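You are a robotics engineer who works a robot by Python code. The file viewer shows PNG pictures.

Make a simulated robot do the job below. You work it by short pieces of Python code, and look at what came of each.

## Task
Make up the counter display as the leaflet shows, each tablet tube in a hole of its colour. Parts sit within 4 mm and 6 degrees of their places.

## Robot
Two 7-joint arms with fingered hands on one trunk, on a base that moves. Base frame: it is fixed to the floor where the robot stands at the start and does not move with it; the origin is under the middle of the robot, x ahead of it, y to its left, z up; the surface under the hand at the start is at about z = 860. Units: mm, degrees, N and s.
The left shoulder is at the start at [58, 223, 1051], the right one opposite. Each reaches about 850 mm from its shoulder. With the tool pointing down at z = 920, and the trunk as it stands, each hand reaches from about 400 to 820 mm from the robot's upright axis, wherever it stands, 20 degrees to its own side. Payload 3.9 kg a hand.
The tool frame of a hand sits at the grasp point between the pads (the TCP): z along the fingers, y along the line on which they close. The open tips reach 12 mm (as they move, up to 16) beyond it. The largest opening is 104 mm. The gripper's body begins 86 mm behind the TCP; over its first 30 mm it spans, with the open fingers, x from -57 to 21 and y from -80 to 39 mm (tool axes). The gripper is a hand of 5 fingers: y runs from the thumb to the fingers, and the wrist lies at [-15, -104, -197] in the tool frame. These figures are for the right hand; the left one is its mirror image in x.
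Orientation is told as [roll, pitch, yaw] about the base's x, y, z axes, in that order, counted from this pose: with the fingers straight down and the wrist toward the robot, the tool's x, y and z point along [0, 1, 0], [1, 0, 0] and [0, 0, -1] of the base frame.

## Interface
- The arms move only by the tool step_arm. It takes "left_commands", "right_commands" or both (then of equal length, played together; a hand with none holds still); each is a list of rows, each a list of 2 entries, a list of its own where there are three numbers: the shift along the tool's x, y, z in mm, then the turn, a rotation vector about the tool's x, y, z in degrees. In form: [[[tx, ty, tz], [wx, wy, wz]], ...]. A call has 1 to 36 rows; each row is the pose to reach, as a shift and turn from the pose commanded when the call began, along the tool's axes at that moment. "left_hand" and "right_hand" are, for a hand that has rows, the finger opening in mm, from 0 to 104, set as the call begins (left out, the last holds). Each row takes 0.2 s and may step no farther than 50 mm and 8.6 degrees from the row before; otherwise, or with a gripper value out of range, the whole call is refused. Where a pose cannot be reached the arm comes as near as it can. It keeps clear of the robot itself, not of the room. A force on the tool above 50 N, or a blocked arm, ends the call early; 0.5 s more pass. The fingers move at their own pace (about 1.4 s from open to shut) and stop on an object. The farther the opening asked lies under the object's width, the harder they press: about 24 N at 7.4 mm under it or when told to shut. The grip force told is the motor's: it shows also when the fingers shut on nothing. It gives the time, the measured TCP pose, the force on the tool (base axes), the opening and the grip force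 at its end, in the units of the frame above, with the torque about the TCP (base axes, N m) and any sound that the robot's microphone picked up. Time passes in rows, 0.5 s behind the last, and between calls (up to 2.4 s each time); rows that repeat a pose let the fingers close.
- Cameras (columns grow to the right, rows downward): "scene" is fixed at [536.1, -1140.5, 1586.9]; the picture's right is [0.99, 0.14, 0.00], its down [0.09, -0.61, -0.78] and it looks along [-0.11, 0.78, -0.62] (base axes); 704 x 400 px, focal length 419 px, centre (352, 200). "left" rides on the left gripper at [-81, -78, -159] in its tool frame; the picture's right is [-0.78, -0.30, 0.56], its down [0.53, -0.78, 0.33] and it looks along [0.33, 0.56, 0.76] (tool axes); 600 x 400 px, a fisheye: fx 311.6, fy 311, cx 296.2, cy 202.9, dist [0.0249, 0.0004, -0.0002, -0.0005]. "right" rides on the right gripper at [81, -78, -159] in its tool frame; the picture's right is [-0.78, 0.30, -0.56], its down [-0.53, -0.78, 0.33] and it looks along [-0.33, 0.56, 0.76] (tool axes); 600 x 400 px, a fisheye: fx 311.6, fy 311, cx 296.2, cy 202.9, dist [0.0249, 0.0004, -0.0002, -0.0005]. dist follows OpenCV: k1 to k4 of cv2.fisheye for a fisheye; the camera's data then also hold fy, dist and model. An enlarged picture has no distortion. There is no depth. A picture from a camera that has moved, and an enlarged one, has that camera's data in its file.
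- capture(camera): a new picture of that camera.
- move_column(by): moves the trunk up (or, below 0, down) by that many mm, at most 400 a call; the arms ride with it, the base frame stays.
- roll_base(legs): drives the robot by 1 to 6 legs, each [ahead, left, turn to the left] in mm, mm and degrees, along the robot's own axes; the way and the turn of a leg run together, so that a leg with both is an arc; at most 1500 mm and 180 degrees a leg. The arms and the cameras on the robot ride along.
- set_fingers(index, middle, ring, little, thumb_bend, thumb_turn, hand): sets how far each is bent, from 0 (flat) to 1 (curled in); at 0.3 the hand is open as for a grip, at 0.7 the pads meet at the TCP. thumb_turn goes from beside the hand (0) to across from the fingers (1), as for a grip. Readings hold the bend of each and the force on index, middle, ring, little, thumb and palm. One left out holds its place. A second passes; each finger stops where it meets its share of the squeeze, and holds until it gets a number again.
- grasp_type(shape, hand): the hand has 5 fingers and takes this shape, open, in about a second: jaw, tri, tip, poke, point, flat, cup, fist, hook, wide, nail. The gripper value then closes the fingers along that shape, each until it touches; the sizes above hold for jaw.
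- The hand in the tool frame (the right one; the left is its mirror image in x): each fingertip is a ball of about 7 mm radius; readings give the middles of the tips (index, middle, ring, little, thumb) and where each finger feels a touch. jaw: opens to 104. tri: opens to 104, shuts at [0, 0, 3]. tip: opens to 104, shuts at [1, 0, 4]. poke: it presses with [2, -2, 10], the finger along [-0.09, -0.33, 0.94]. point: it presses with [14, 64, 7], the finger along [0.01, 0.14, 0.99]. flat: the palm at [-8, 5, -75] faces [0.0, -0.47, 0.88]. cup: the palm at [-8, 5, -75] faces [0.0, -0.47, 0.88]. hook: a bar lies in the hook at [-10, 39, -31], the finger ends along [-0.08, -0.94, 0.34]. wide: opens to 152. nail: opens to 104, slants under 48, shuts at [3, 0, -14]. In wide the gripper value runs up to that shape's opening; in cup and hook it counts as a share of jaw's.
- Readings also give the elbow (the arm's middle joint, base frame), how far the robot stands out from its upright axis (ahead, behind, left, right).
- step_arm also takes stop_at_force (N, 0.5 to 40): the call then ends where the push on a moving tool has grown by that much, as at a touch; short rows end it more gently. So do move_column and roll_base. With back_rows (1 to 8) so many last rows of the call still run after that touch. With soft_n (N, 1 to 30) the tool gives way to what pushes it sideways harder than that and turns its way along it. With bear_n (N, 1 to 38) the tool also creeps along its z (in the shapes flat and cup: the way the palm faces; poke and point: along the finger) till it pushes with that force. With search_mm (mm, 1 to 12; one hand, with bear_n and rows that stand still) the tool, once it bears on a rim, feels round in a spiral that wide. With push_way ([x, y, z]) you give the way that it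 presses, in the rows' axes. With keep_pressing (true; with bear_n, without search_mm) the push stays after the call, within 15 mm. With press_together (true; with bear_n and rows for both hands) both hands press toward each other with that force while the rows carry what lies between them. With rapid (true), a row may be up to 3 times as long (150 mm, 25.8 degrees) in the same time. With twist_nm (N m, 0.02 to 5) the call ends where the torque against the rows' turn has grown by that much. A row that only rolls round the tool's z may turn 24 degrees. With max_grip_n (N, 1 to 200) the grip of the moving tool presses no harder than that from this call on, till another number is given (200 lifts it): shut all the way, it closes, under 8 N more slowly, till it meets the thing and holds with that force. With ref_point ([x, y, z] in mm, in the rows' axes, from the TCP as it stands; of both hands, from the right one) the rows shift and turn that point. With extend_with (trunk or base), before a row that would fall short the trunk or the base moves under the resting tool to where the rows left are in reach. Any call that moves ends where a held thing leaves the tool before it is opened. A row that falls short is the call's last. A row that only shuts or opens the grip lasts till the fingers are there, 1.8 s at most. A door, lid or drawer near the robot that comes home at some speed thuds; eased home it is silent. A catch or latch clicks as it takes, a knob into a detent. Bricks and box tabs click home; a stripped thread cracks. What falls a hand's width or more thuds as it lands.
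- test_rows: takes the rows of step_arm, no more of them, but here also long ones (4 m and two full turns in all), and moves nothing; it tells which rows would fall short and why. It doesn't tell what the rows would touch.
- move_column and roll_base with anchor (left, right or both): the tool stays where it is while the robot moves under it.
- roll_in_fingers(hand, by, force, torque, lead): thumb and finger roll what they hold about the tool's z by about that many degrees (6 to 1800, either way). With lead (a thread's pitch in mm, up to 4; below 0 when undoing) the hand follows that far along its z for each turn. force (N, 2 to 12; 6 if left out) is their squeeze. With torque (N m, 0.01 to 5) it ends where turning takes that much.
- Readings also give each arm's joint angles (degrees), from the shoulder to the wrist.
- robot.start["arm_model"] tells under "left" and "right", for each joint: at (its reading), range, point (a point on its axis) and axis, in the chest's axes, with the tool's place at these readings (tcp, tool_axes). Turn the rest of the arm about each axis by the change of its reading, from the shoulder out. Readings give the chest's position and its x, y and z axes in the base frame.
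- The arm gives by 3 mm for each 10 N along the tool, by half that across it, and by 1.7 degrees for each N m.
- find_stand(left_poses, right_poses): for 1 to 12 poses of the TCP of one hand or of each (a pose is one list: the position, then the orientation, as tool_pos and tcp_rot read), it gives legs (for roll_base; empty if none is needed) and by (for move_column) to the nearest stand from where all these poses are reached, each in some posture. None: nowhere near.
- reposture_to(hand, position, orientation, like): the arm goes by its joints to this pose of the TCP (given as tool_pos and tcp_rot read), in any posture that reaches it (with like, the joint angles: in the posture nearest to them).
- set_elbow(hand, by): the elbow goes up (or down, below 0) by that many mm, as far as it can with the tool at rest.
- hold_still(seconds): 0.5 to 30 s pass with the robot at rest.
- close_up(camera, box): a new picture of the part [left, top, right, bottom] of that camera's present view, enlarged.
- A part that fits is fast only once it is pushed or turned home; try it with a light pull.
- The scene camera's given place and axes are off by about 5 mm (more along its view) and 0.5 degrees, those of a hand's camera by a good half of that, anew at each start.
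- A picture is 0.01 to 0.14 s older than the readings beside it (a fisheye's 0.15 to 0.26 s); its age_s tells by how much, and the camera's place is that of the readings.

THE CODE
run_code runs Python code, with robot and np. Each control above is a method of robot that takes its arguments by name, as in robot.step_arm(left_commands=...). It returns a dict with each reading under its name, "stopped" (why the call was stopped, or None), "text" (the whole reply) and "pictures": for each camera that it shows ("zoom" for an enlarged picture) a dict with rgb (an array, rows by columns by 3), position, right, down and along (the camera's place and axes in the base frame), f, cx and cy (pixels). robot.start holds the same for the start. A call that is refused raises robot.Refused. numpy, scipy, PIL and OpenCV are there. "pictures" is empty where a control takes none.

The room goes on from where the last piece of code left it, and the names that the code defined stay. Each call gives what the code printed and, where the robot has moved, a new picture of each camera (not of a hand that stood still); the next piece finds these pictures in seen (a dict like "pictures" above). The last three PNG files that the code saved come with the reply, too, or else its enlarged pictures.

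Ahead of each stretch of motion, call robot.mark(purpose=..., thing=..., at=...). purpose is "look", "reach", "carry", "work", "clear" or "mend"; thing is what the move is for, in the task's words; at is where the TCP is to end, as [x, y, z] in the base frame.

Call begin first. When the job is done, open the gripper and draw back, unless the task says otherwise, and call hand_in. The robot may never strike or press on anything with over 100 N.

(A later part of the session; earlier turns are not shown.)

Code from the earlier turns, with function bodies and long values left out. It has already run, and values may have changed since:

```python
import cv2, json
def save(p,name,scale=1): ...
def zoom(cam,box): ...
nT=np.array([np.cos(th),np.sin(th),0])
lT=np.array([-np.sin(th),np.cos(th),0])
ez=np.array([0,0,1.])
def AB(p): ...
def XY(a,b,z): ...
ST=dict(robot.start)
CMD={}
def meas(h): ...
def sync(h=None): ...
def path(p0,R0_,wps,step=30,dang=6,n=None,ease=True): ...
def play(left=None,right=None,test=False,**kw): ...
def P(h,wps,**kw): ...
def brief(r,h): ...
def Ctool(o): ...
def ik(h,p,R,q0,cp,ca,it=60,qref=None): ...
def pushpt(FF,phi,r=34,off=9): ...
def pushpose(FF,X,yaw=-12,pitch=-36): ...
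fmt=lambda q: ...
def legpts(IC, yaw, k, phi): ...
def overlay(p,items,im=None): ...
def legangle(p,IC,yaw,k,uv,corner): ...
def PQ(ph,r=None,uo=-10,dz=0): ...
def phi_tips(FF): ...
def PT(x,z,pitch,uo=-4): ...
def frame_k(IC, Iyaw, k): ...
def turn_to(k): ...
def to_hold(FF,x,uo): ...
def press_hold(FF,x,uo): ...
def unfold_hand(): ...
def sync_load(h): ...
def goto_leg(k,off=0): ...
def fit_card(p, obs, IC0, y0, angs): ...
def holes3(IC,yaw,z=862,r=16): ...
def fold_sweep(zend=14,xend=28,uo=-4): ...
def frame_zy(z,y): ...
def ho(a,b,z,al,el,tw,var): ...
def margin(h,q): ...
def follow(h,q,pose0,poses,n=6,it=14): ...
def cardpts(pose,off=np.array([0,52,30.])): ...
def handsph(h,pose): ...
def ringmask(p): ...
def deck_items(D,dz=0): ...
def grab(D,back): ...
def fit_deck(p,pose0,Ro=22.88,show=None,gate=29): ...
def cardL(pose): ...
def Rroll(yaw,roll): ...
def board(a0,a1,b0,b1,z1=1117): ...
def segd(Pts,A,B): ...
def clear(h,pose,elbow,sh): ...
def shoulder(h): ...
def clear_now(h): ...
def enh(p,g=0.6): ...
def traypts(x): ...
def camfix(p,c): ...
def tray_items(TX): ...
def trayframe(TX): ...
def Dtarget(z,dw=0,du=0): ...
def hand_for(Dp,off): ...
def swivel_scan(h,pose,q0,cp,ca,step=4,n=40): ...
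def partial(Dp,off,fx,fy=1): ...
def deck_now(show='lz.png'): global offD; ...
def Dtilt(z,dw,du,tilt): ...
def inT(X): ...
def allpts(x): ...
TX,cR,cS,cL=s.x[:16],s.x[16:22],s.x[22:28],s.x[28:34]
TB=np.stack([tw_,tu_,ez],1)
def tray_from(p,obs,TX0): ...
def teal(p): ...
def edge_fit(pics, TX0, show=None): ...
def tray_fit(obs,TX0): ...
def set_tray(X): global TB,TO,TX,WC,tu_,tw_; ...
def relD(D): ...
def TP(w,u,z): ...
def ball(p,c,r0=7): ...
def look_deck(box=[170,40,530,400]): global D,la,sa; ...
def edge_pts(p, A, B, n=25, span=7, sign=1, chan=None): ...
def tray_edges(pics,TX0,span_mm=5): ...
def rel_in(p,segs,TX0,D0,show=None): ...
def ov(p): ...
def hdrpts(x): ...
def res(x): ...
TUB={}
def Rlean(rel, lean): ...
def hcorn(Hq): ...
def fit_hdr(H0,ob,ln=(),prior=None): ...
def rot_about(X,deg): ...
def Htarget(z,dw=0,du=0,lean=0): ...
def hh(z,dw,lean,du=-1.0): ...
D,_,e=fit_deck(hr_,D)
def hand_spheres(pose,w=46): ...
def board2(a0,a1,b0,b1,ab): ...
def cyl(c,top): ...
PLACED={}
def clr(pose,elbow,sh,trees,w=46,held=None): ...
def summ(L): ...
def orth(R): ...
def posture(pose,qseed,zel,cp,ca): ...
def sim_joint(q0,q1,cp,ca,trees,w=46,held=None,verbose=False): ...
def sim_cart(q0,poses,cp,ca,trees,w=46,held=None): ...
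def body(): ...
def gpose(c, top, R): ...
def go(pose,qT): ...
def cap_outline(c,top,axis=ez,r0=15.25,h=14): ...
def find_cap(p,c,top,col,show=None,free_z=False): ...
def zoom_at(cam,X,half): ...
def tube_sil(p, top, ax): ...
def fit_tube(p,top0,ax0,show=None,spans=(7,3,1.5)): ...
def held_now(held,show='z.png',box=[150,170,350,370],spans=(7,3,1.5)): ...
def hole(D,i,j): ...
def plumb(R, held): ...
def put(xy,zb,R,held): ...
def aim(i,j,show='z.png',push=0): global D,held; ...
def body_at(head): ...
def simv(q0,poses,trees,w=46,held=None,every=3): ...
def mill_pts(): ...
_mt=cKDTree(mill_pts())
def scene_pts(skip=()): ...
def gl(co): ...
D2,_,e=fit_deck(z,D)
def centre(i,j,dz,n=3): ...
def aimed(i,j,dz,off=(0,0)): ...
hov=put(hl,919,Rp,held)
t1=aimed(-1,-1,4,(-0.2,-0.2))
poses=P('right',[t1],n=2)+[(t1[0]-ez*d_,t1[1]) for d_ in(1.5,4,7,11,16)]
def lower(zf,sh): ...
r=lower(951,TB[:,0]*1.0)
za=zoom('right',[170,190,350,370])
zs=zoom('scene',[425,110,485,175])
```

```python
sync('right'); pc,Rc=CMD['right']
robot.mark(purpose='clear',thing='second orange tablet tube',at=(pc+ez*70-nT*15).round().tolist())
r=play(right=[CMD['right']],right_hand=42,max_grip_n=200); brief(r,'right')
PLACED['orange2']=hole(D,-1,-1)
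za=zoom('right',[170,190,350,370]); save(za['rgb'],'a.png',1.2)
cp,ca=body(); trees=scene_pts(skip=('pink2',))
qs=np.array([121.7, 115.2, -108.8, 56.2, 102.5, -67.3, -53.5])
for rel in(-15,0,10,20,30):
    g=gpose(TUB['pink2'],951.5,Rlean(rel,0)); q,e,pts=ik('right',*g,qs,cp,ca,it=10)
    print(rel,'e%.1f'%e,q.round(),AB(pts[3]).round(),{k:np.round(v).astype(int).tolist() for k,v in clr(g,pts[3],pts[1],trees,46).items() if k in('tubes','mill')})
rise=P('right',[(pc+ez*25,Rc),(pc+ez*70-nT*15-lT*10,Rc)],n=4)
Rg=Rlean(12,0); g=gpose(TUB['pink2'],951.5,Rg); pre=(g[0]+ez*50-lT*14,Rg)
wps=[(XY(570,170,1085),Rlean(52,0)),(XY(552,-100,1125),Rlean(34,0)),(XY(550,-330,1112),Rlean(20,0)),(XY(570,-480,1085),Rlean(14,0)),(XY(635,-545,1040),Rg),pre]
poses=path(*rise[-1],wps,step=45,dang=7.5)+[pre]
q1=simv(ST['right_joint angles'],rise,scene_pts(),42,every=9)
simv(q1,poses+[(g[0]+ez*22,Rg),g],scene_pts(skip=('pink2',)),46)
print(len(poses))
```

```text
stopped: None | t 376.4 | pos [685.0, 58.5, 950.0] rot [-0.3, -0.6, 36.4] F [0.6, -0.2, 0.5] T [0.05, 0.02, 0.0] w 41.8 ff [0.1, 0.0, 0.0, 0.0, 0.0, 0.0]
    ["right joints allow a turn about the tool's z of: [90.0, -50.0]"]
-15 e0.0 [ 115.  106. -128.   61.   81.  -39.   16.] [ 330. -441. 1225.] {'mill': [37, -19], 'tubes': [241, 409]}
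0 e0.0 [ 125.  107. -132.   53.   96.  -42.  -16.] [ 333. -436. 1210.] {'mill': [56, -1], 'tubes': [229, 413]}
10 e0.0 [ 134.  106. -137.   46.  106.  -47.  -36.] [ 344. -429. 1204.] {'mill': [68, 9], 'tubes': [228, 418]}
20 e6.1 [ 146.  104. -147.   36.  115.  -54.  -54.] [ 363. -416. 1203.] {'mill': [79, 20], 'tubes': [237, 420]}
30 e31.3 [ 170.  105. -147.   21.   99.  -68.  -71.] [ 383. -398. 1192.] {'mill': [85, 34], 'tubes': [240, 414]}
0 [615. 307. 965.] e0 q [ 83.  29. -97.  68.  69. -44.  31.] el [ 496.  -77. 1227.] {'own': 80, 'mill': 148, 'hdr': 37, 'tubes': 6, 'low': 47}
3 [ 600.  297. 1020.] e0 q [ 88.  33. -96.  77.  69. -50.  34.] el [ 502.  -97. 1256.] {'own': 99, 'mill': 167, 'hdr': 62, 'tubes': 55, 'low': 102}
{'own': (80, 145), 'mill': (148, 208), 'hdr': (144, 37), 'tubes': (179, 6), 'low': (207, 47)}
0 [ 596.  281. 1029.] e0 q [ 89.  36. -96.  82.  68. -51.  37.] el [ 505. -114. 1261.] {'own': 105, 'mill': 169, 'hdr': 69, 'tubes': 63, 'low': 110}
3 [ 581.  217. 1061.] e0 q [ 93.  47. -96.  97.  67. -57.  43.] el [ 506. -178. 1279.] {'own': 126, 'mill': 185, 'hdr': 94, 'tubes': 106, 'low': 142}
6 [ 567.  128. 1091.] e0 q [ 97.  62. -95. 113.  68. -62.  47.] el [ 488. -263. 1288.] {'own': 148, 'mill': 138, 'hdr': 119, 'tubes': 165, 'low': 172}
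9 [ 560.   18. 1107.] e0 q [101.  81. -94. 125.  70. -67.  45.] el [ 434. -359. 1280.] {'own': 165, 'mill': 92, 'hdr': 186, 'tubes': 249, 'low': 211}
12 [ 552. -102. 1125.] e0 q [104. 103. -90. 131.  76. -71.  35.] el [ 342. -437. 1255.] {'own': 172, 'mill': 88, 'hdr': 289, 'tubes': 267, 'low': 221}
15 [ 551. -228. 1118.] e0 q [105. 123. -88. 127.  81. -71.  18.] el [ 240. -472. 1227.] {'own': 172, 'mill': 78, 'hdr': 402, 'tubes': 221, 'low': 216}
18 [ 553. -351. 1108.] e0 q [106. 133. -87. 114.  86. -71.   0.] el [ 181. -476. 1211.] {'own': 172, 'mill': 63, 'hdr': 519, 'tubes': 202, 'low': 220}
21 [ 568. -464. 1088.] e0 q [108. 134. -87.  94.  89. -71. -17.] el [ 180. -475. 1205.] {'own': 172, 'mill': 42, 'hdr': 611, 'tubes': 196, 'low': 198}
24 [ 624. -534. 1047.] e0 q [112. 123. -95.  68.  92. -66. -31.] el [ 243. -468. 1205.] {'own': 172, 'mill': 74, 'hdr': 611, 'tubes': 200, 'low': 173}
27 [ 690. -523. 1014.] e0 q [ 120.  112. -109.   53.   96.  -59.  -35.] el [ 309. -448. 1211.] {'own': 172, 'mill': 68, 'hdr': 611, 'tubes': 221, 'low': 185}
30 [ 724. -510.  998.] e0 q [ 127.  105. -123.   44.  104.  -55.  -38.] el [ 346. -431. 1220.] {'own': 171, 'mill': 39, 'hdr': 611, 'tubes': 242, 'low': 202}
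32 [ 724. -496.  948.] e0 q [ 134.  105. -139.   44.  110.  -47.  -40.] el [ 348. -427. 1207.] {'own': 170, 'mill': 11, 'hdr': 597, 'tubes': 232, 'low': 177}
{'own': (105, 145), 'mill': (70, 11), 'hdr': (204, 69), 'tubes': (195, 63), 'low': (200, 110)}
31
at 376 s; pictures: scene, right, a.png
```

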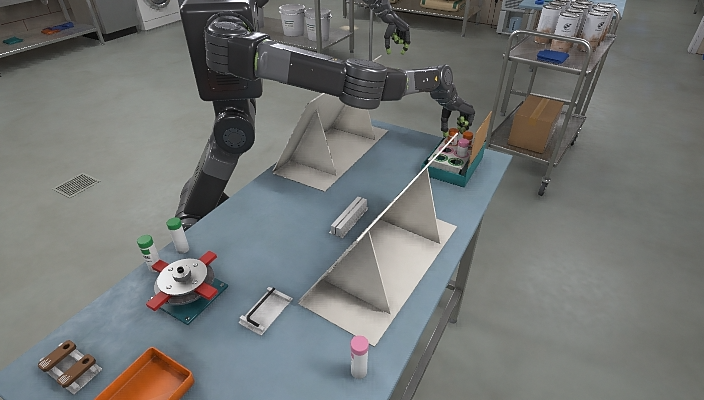

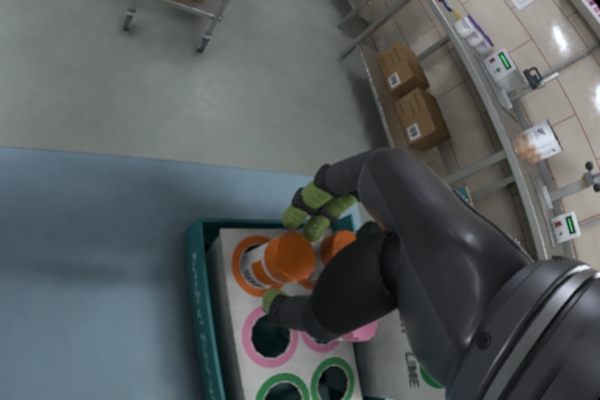

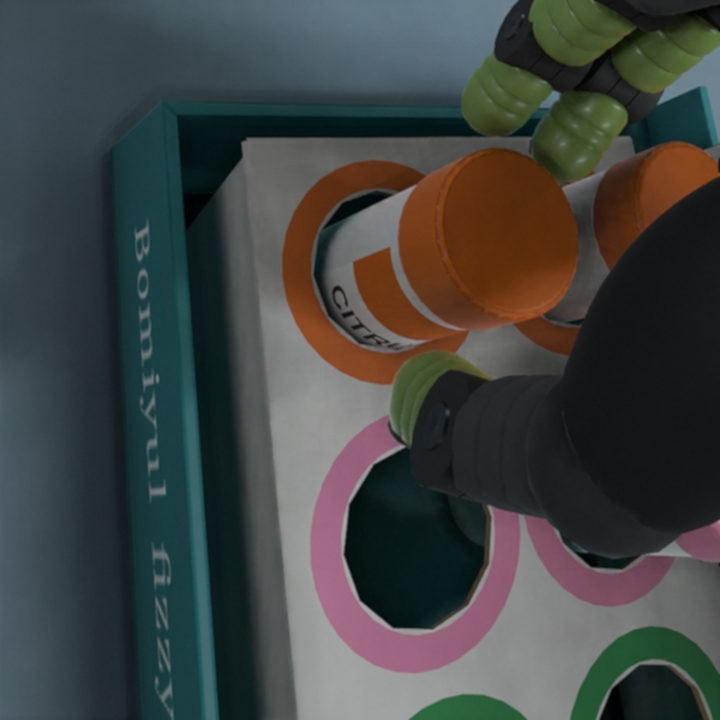

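```python
for rel,lean in((12,0),(16,0),(20,0),(12,-4),(16,-3),(8,-6),(20,-3)):
    Rg=Rlean(rel,lean); g=gpose(TUB['pink2'],951.5,Rg); pre=(g[0]+ez*50-lT*14,Rg)
    wps=[(XY(570,170,1085),Rlean(52,0)),(XY(552,-100,1125),Rlean(34,0)),(XY(550,-330,1112),Rlean(22,0)),(XY(570,-480,1085),Rlean(rel,lean)),(XY(635,-545,1040),Rg),pre]
    ps=path(*rise[-1],wps,step=50,dang=8,n=28)+[(g[0]+ez*22,Rg),g]
    res_=sim_cart(q1,ps,cp,ca,trees,46); C_,rad_=hand_spheres(g,46); d_=_mt.query(C_)[0]-rad_
    print(rel,lean,res_[0]['mill'],d_.argmin(),np.sort(d_)[:3].round(),res_[1].round(),play(right=rise+ps,test=True).split('\n')[0][:200])
```

```text
12 0 (70, 11) 26 [11. 50. 51.] [ 134.  105. -139.   44.  110.  -47.  -40.] every row is in reach
16 0 (74, 15) 26 [16. 54. 55.] [ 137.  104. -143.   41.  115.  -50.  -48.] every row is in reach
20 0 (79, 20) 26 [20. 57. 59.] [ 144.  103. -147.   36.  119.  -53.  -55.] every row is in reach
12 -4 (80, 13) 26 [14. 59. 61.] [ 142.  103. -147.   37.  117.  -51.  -45.] every row is in reach
16 -3 (82, 17) 26 [18. 61. 63.] [ 148.  103. -147.   35.  117.  -54.  -51.] every row is in reach
8 -6 (81, 11) 26 [11. 58. 62.] [ 141.  104. -145.   38.  115.  -51.  -40.] every row is in reach
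20 -3 (84, 23) 26 [23. 64. 67.] [ 162.  105. -147.   29.  108.  -61.  -57.] every row is in reach
at 376 s; pictures: scene
```

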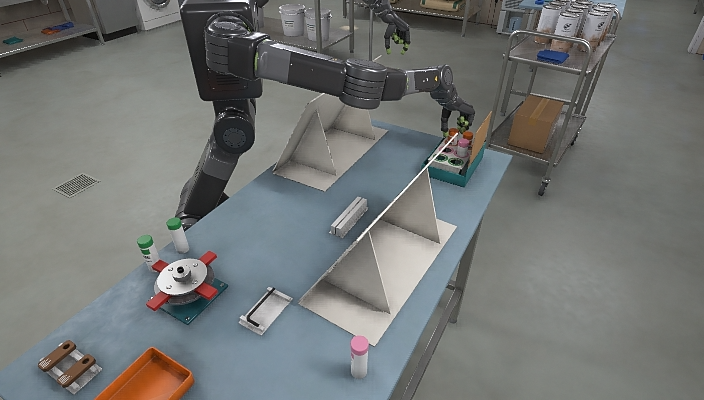

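```python
Rg=Rlean(18,0); g=gpose(TUB['pink2'],951.5,Rg); pre=(g[0]+ez*48-lT*16,Rg)
wps=[(XY(570,170,1085),Rlean(52,0)),(XY(552,-100,1125),Rlean(34,0)),(XY(550,-330,1112),Rlean(22,0)),(XY(570,-480,1085),Rg),(XY(635,-545,1040),Rg),pre]
poses=path(*rise[-1],wps,step=45,dang=7.5)+[pre]
print(sim_cart(q1,poses,cp,ca,scene_pts(),46))
t=play(right=rise+poses,test=True); assert t.startswith('every row')
r=play(right=rise); brief(r,'right'); assert not r['stopped']
robot.mark(purpose='reach',thing='second pink tablet tube',at=g[0].round().tolist())
r=play(right=poses,right_hand=48); brief(r,'right'); print(r['right_joint angles'],AB(r['right_elbow']),(meas('right')[0]-pre[0]).round(1))
z=zoom_at('right',TUB['pink2'],55); c,f=find_cap(z,TUB['pink2'],951.5,'p','z.png'); print(c,f,c-TUB['pink2'])
zs=zoom('scene',[260,190,400,380]); save(zs['rgb'],'b.png',1.5)
```

```text
({'own': (105, 145), 'mill': (108, 42), 'hdr': (204, 69), 'tubes': (196, 35), 'low': (211, 110)}, array([ 132.5,  101.8, -130.3,   36.6,  111.7,  -58.1,  -50.2]), array([ 360., -423., 1224.]))
stopped: None | t 377.7 | pos [667.4, 55.5, 1021.7] rot [-0.4, -0.5, 36.4] F [0.8, -0.7, 0.5] T [0.02, 0.0, -0.04] w 42.0 ff [0.1, 0.0, 0.1, 0.0, 0.0, 0.0]
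    ["right joints allow a turn about the tool's z of: [110.0, -70.0]"]
stopped: None | t 384.8 | pos [485.8, -742.2, 996.5] rot [0.1, 0.0, -3.4] F [-0.2, 0.7, 0.4] T [-0.01, 0.03, -0.01] w 47.6 ff [0.1, 0.0, 0.1, 0.0, 0.0, 0.1]
    ["right joints allow a turn about the tool's z of: [130.0, 0.0]"]
[129.5, 102.2, -127.5, 38.2, 111.6, -57.9, -49.5] [ 356.6 -427.9 1225.4] [0.9 0.  0.5]
[ 491.8 -727.8  951.5] 0.64 [ 1.  -0.4  0. ]
at 385 s; pictures: scene, right, z.png, b.png
```

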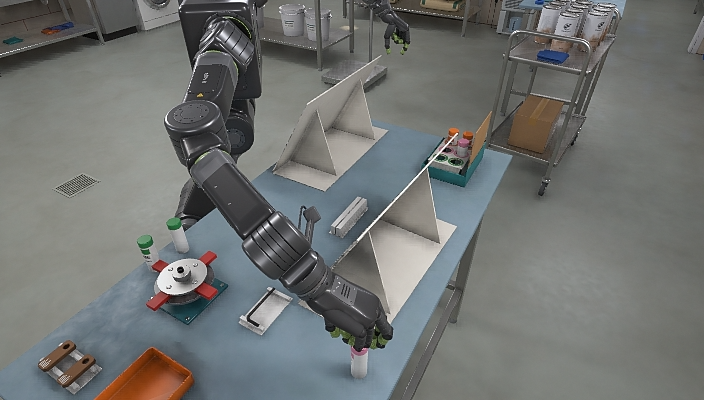

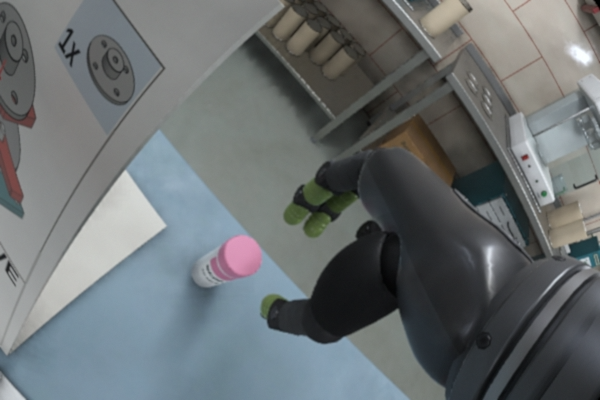

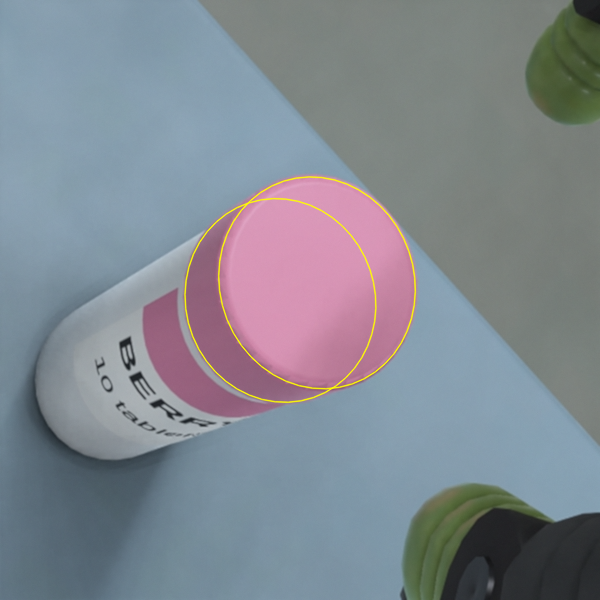

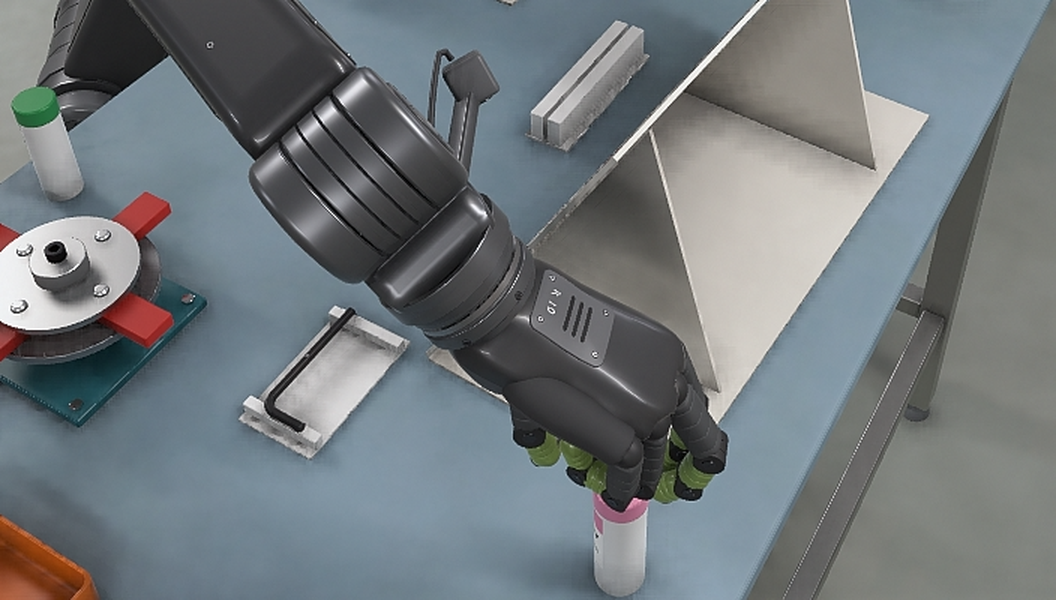

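```python
TUB['pink2']=(TUB['pink2']+c)/2
sag=CMD['right'][0]-meas('right')[0]
g=gpose(TUB['pink2'],951.5,Rg); gc=(g[0]+sag*0.7,Rg)
poses=P('right',[(gc[0]+ez*20,Rg),gc],n=5)+[gc]
print(sim_cart(ST['right_joint angles'],poses,cp,ca,scene_pts(skip=('pink2',)),48)[0])
t=play(right=poses,test=True); assert t.startswith('every row')
r=play(right=poses); brief(r,'right'); assert not r['stopped']
err=meas('right')[0]-g[0]; print(err.round(1)); assert np.abs(err).max()<3
r=play(right=[CMD['right']],right_hand=20,max_grip_n=9); brief(r,'right'); print(r['right_fingertips'],r['right_touch'])
p,R=meas('right'); held=((TUB['pink2']-p)@R,-ez@R)
h2=held_now(held)
```

```text
{'own': (169, 454), 'mill': (77, 17), 'hdr': (608, 608), 'tubes': (241, 421), 'low': (204, 177)}
stopped: None | t 386.2 | pos [491.5, -726.5, 946.5] rot [0.2, 0.0, -3.4] F [-0.2, 0.3, 0.8] T [0.01, -0.03, -0.03] w 47.6 ff [0.0, 0.1, 0.0, 0.0, 0.0, 0.0]
    ["right joints allow a turn about the tool's z of: [130.0, 0.0]"]
[ 0.2  1.1 -1.5]
stopped: None | t 387.6 | pos [492.2, -727.3, 948.6] rot [0.1, 0.0, -3.4] F [-0.4, -1.2, -0.2] T [-0.03, -0.02, 0.0] w 25.3 ff [2.8, 2.0, 0.0, 0.0, 5.0, 0.0]
    ["right joints allow a turn about the tool's z of: [130.0, 0.0]"]
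[[8.7, 17.9, 3.8], [-8.7, 19.6, 3.6], [-25.4, -6.9, -62.0], [-35.7, -8.3, -67.0], [-0.3, -21.3, 2.6]] [[6.2, 14.1, 4.5], [-7.2, 14.0, 4.4], None, None, [0.6, -15.1, 2.6]]
tube fit 0.87 93 top in tool [-0.7  1.2 -6.3] tilt (w,u) deg [-0.5 -0.5] bottom shift vs prior [ 1.3 -0.6  3.4]
at 388 s; pictures: scene, right, z.png
```

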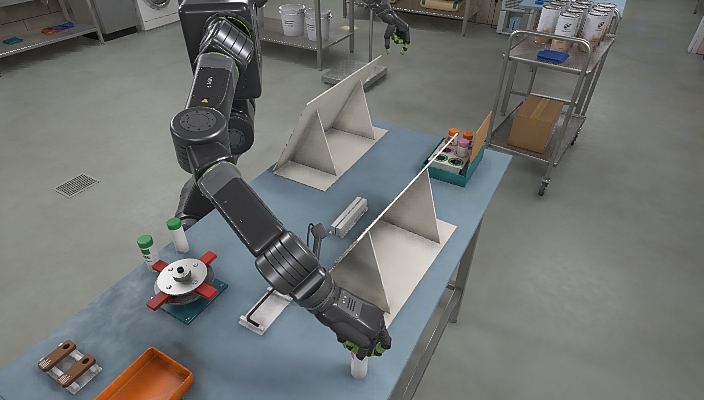

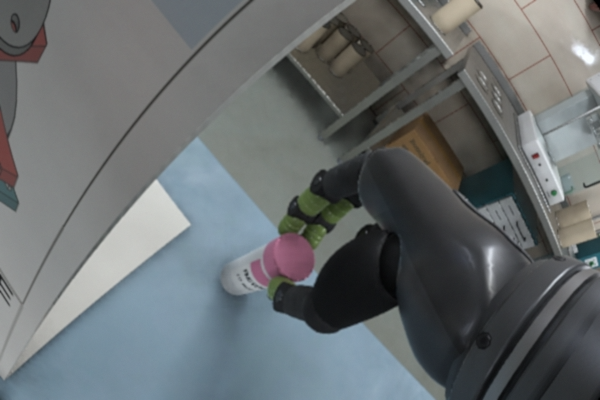

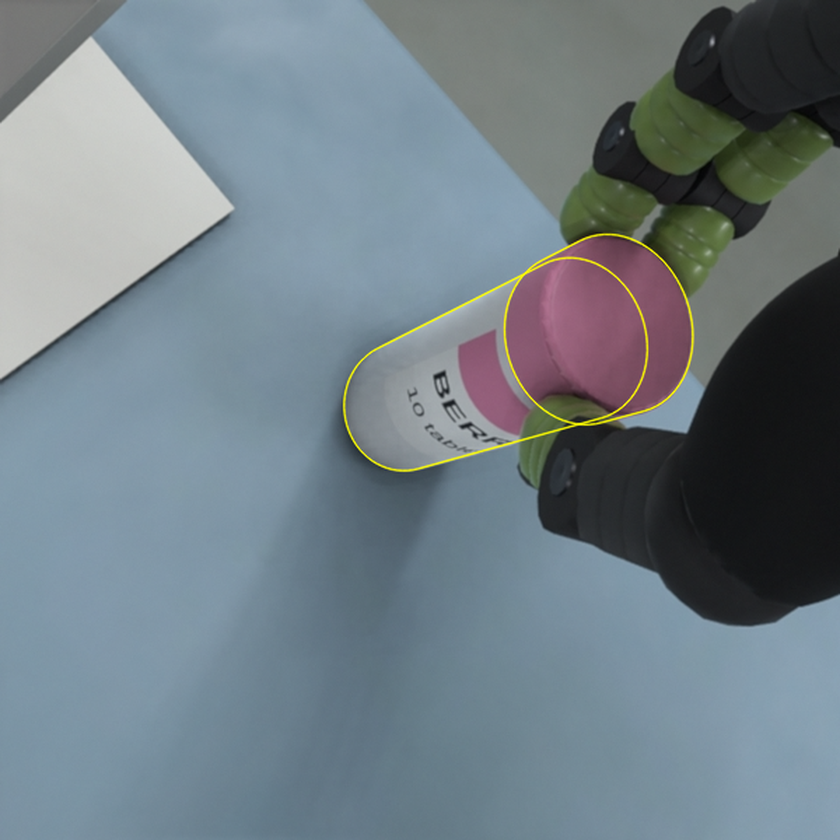

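```python
held=(h2[0],(h2[1]+held[1])/np.linalg.norm(h2[1]+held[1])); p,R=CMD['right']; hl=hole(D,0,-1); trees=scene_pts(skip=('pink2',))
for rel in(40,44,47,50,54):
    Rp=plumb(Rlean(rel,0),held); pe=put(hl,hl[2]-45.3,Rp,held); print(rel,[{k:np.round(v[1],1) for k,v in clr(pe,XY(500,-130,1230),shoulder('right'),trees,w).items() if k in('hdr','tubes')} for w in(28,40)])
Rp=plumb(Rlean(46,0),held); hov=put(hl,919,Rp,held)
wps=[(p+ez*30-lT*8,R),(XY(690,-528,1020),Rg),(XY(630,-545,1050),Rg),(XY(560,-475,1092),Rg),(XY(535,-330,1118),Rlean(22,0)),(XY(540,-100,1125),Rlean(32,0)),(XY(555,90,1108),Rlean(42,0)),(XY(590,215,1065),Rlean(46,0)),(hov[0]+ez*25-nT*8-lT*6,Rp),hov]
poses=P('right',wps,step=45,dang=7.5); poses+=[hov]
print(len(poses)); res_=sim_cart(ST['right_joint angles'],poses,cp,ca,trees,30,held); print(res_)
print(play(right=poses,test=True))
```

```text
40 [{'hdr': np.float64(39.6), 'tubes': np.float64(-0.3)}, {'hdr': np.float64(39.6), 'tubes': np.float64(-0.8)}]
44 [{'hdr': np.float64(38.3), 'tubes': np.float64(1.9)}, {'hdr': np.float64(38.3), 'tubes': np.float64(1.9)}]
47 [{'hdr': np.float64(37.4), 'tubes': np.float64(2.8)}, {'hdr': np.float64(37.4), 'tubes': np.float64(2.1)}]
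50 [{'hdr': np.float64(36.7), 'tubes': np.float64(1.3)}, {'hdr': np.float64(36.7), 'tubes': np.float64(0.2)}]
54 [{'hdr': np.float64(35.9), 'tubes': np.float64(-0.4)}, {'hdr': np.float64(35.9), 'tubes': np.float64(-2.1)}]
32
({'own': (98, 153, 199), 'mill': (86, 27, 39), 'hdr': (185, 48, 78), 'tubes': (204, 41, 17), 'low': (214, 86, -3)}, array([ 84.2,  37.7, -92.9,  83. ,  58.9, -55.3,  49. ]), array([ 505., -126., 1240.]))
every row is in reach
right fingertips at the last pose, as now bent (base frame): [[680.0, 30.0, 1001.0], [688.0, 14.0, 1001.0], [670.0, -12.0, 1067.0], [674.0, -23.0, 1072.0], [647.0, 5.0, 1002.0]]
at 388 s; pictures: scene
```

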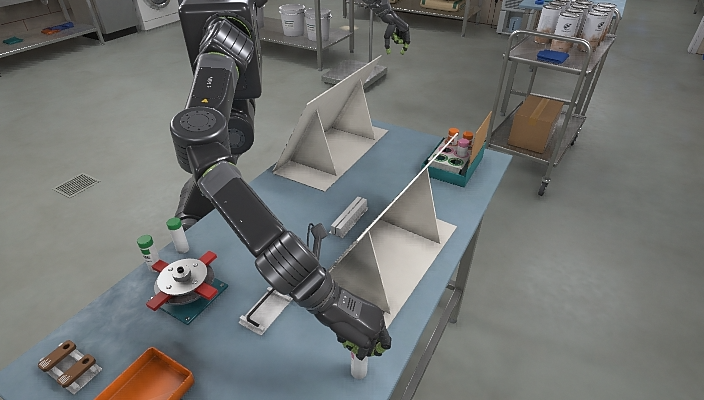

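```python
robot.mark(purpose='carry',thing='second pink tablet tube',at=(hov[0]-ez*56).round().tolist())
r=play(right=poses); brief(r,'right'); print(r['right_joint angles'],AB(r['right_elbow']),(meas('right')[0]-hov[0]).round(1))
assert not r['stopped']
hl,top,ax=aim(0,-1)
zs=zoom('scene',[425,110,485,175]); save(zs['rgb'],'b.png',1.5)
```

```text
stopped: None | t 395.0 | pos [666.7, 14.3, 1005.1] rot [0.4, -0.2, 24.5] F [0.1, -1.1, -0.3] T [-0.01, -0.01, 0.03] w 25.4 ff [3.3, 2.6, 0.0, 0.0, 5.7, 0.0]
    ["right joints allow a turn about the tool's z of: [110.0, -90.0]"]
[84.5, 37.7, -93.4, 83.3, 59.1, -55.2, 49.3] [ 505.7 -126.8 1241.6] [0.7 0.5 0.4]
deck 0.81 (array([ 0.6, -0.4, 50.8]), array([-0.3,  0.8,  0.4])) | tube 0.96 82 tilt [-0.4 -0.6] foot - hole (w,u,z) [-4.3  1.2  8.6] foot vs prior [-1.5 -1.3  0.1]
at 395 s; pictures: scene, right, z.png, b.png
```

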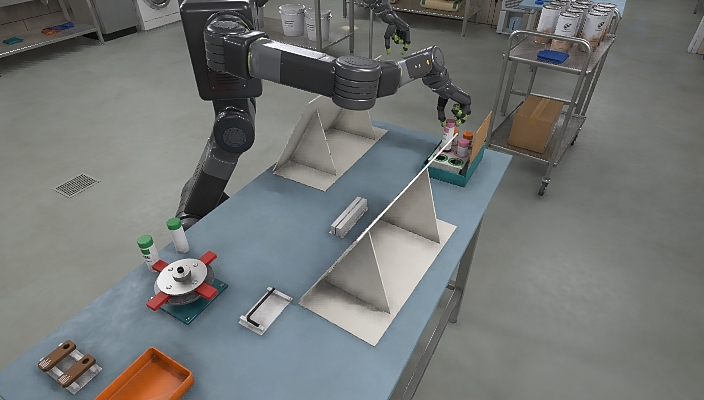

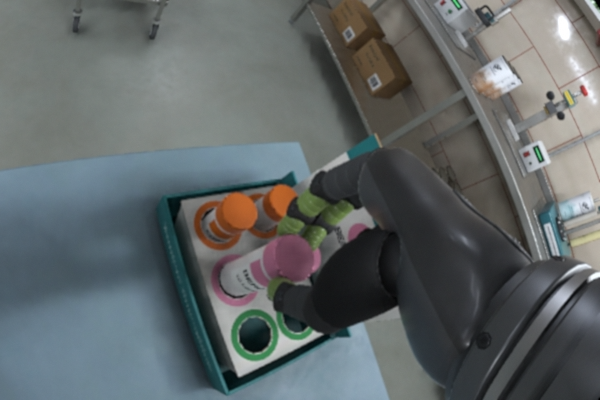

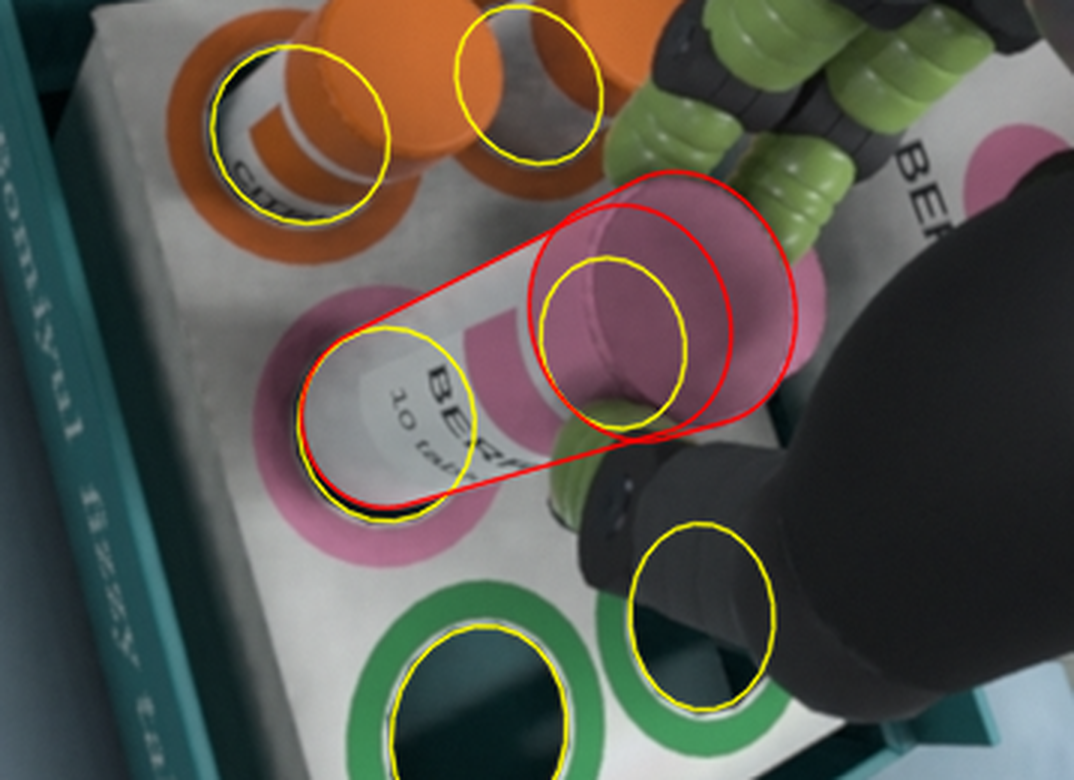

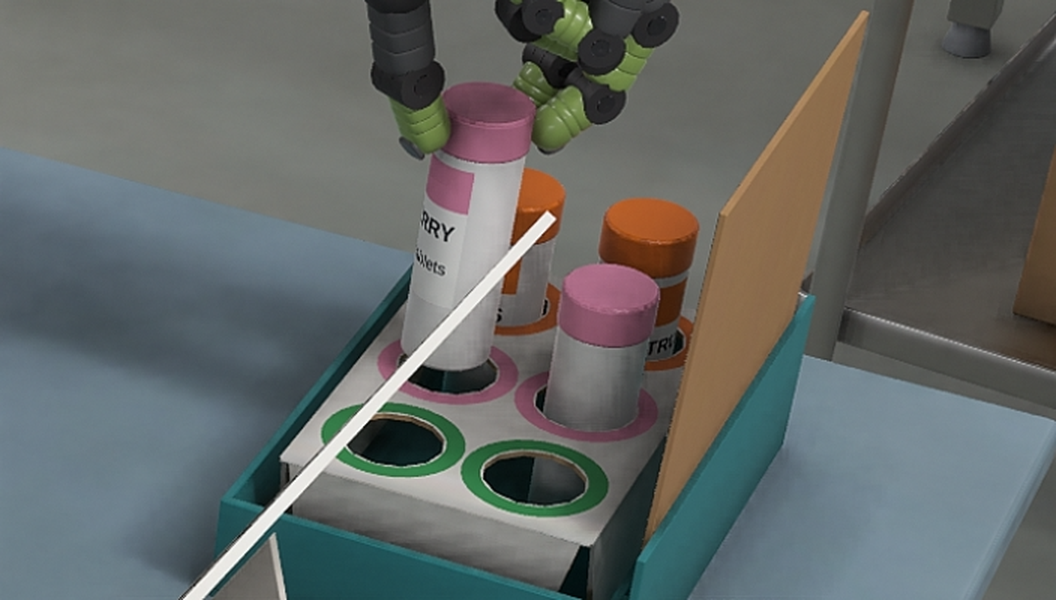

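```python
hl,top,ax=aim(0,-1,'a.png')
def scene_check(top,ax,show='b.png',box=[428,115,473,170]):
    zs=camfix(zoom('scene',box),cS); im=zs['rgb'].copy()
    for Hh in tube_sil(zs,top,ax): cv2.polylines(im,[(Hh[:,0]*16).astype(np.int32)],True,(255,0,0),1,cv2.LINE_AA,4)
    im=overlay(zs,deck_items(D)[:6],im); save(im,show,2); return zs
zs=scene_check(top,ax)
za=zoom('right',[195,235,295,335]); save(za['rgb'],'c.png',1.5)
```

```text
deck 0.85 (array([ 1.1, -0.6, 51.4]), array([1.4, 2. , 0.5])) | tube 0.98 82 tilt [-0.4 -0.6] foot - hole (w,u,z) [-4.8  1.5  8.8] foot vs prior [ 0.  -0.   0.1]
at 395 s; pictures: a.png, b.png, c.png
```

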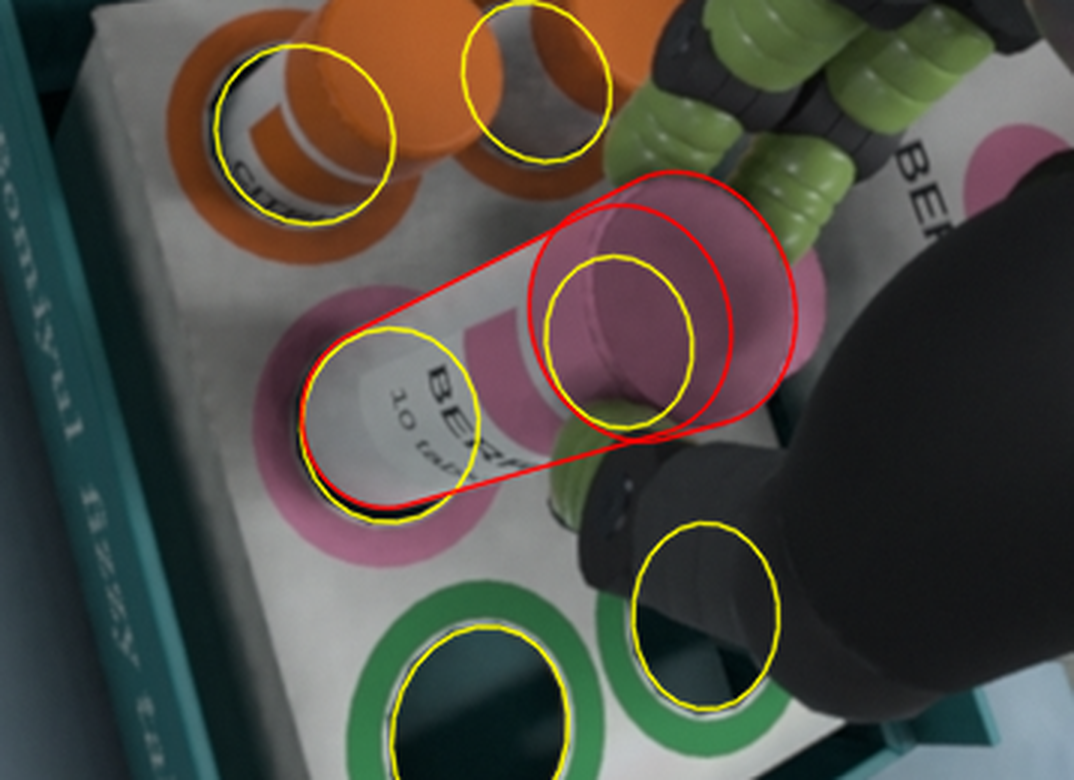

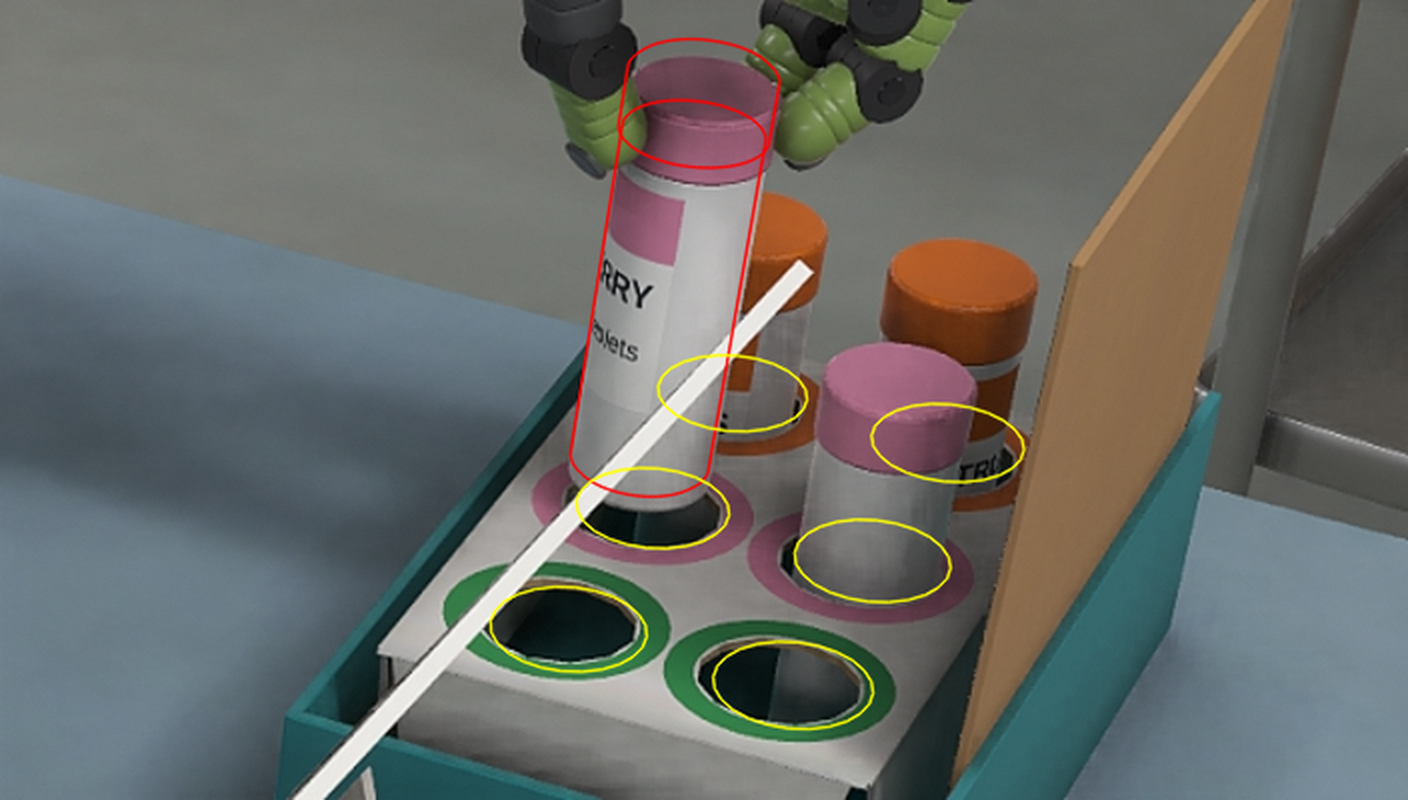

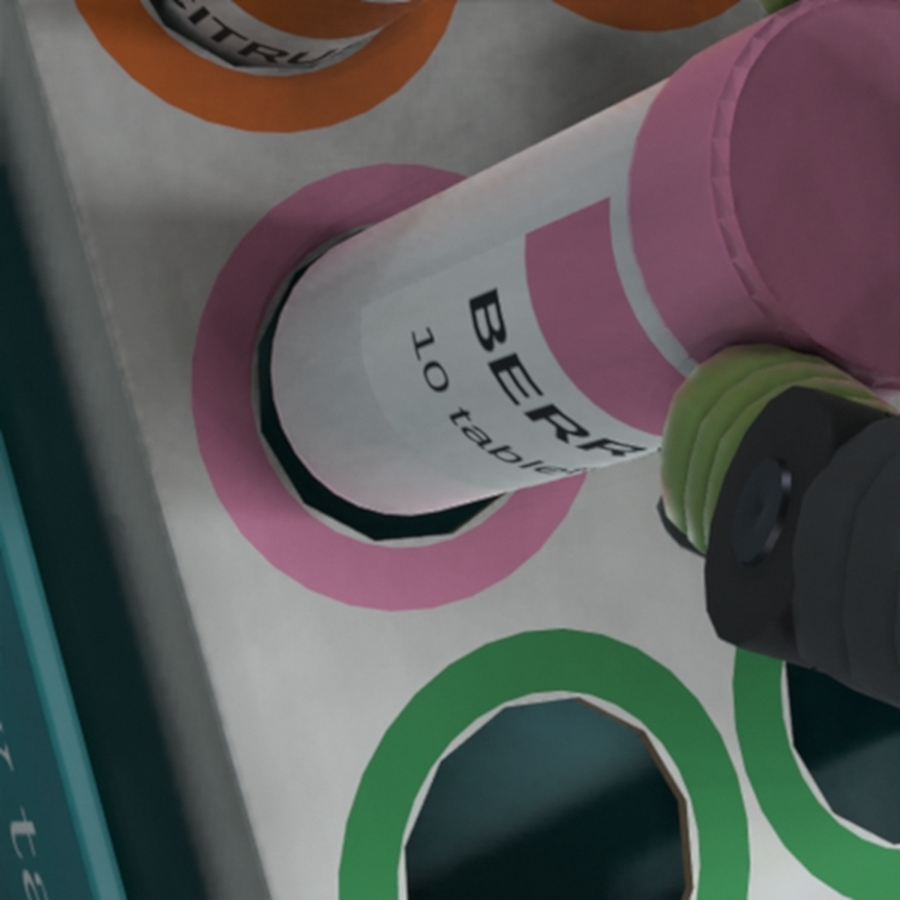

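```python
D=D2   # last clean deck fit
pc,Rc=CMD['right']; t1=(pc+TB[:,0]*2.7-TB[:,1]*0.9-ez*3,Rc)
poses=P('right',[t1],n=2)+[(t1[0]-ez*d_,t1[1]) for d_ in(1.5,4,7,11,16)]
r=play(right=poses,stop_at_force=1.5); brief(r,'right')
za=zoom('right',[190,215,320,345]); save(za['rgb'],'a.png',1.3)
zs=zoom('scene',[425,110,485,175]); save(zs['rgb'],'b.png',1.5)
```

```text
stopped: None | t 397.0 | pos [669.5, 12.3, 986.6] rot [0.4, -0.2, 24.5] F [-0.2, -0.4, 0.0] T [-0.02, 0.01, 0.02] w 25.4 ff [3.3, 2.6, 0.0, 0.0, 5.6, 0.0]
    ["right joints allow a turn about the tool's z of: [110.0, -80.0]"]
at 397 s; pictures: scene, right, a.png, b.png
```

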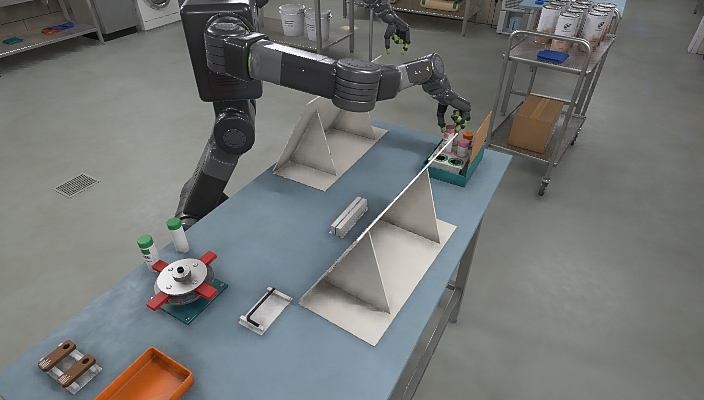

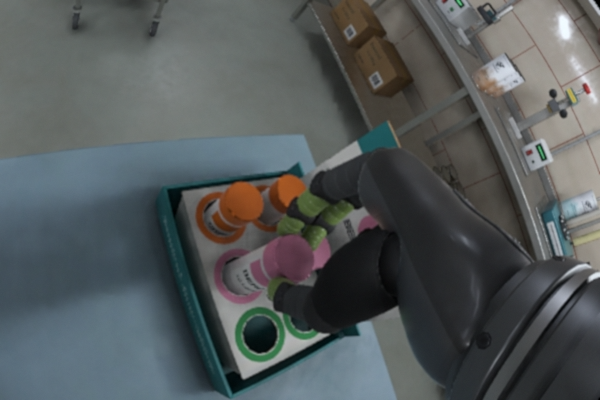

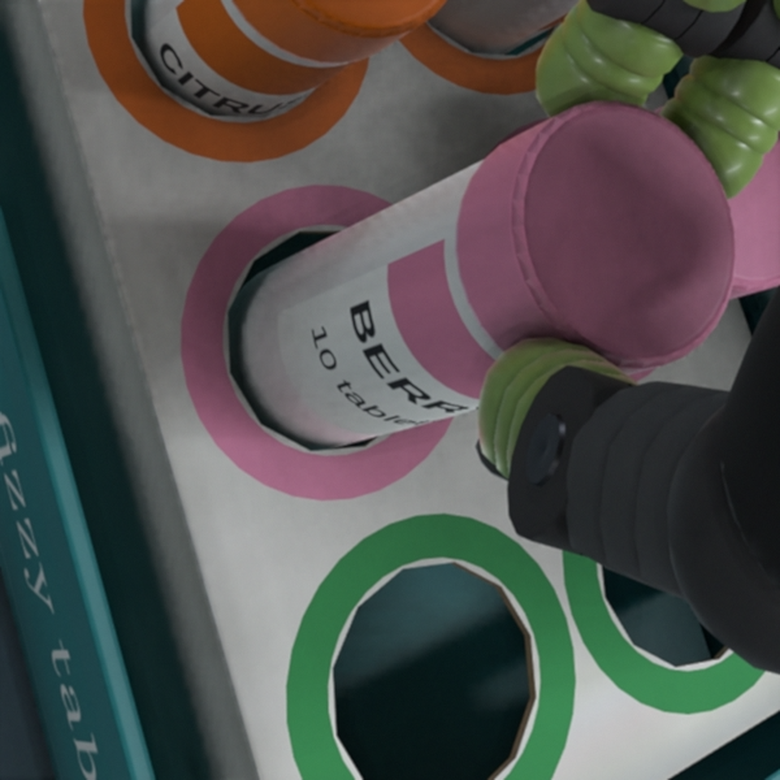

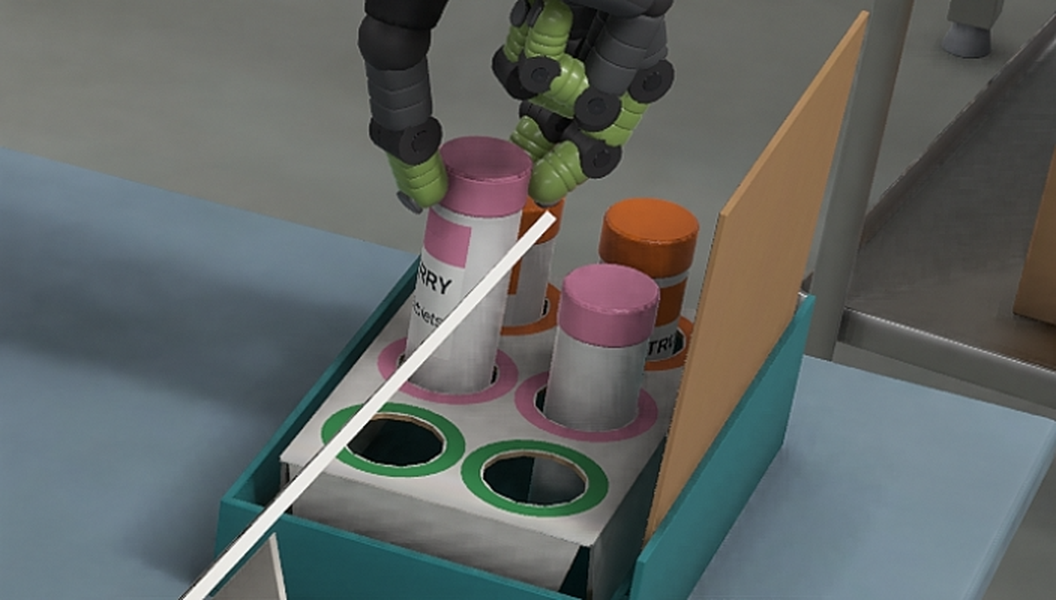

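```python
r=lower(949.5,TB[:,1]*0.5-TB[:,0]*0.2)
za=zoom('right',[170,160,350,340]); save(za['rgb'],'a.png',1.3)
zs=zoom('scene',[425,110,485,175]); save(zs['rgb'],'b.png',1.5)
```

```text
stopped: stopped in row 10 (right hand): the force on the tool changed by as much as was asked; the commanded pose now lies on the row's line, as far along as the tool got | t 399.5 | pos [669.8, 13.2, 950.7] rot [0.4, -0.1, 24.5] F [0.1, -0.6, -0.1] T [0.0, 0.03, -0.04] w 26.4 ff [3.9, 2.7, 0.0, 0.0, 6.4, 0.0]
    ["right joints allow a turn about the tool's z of: [100.0, -80.0]", "stopped in row 10 (right hand): the force on the tool changed by as much as was asked; the commanded pose now lies on the row's line, as far along as the tool got"]
[ 504.8 -122.8 1220.7]
at 400 s; pictures: scene, right, a.png, b.png
```

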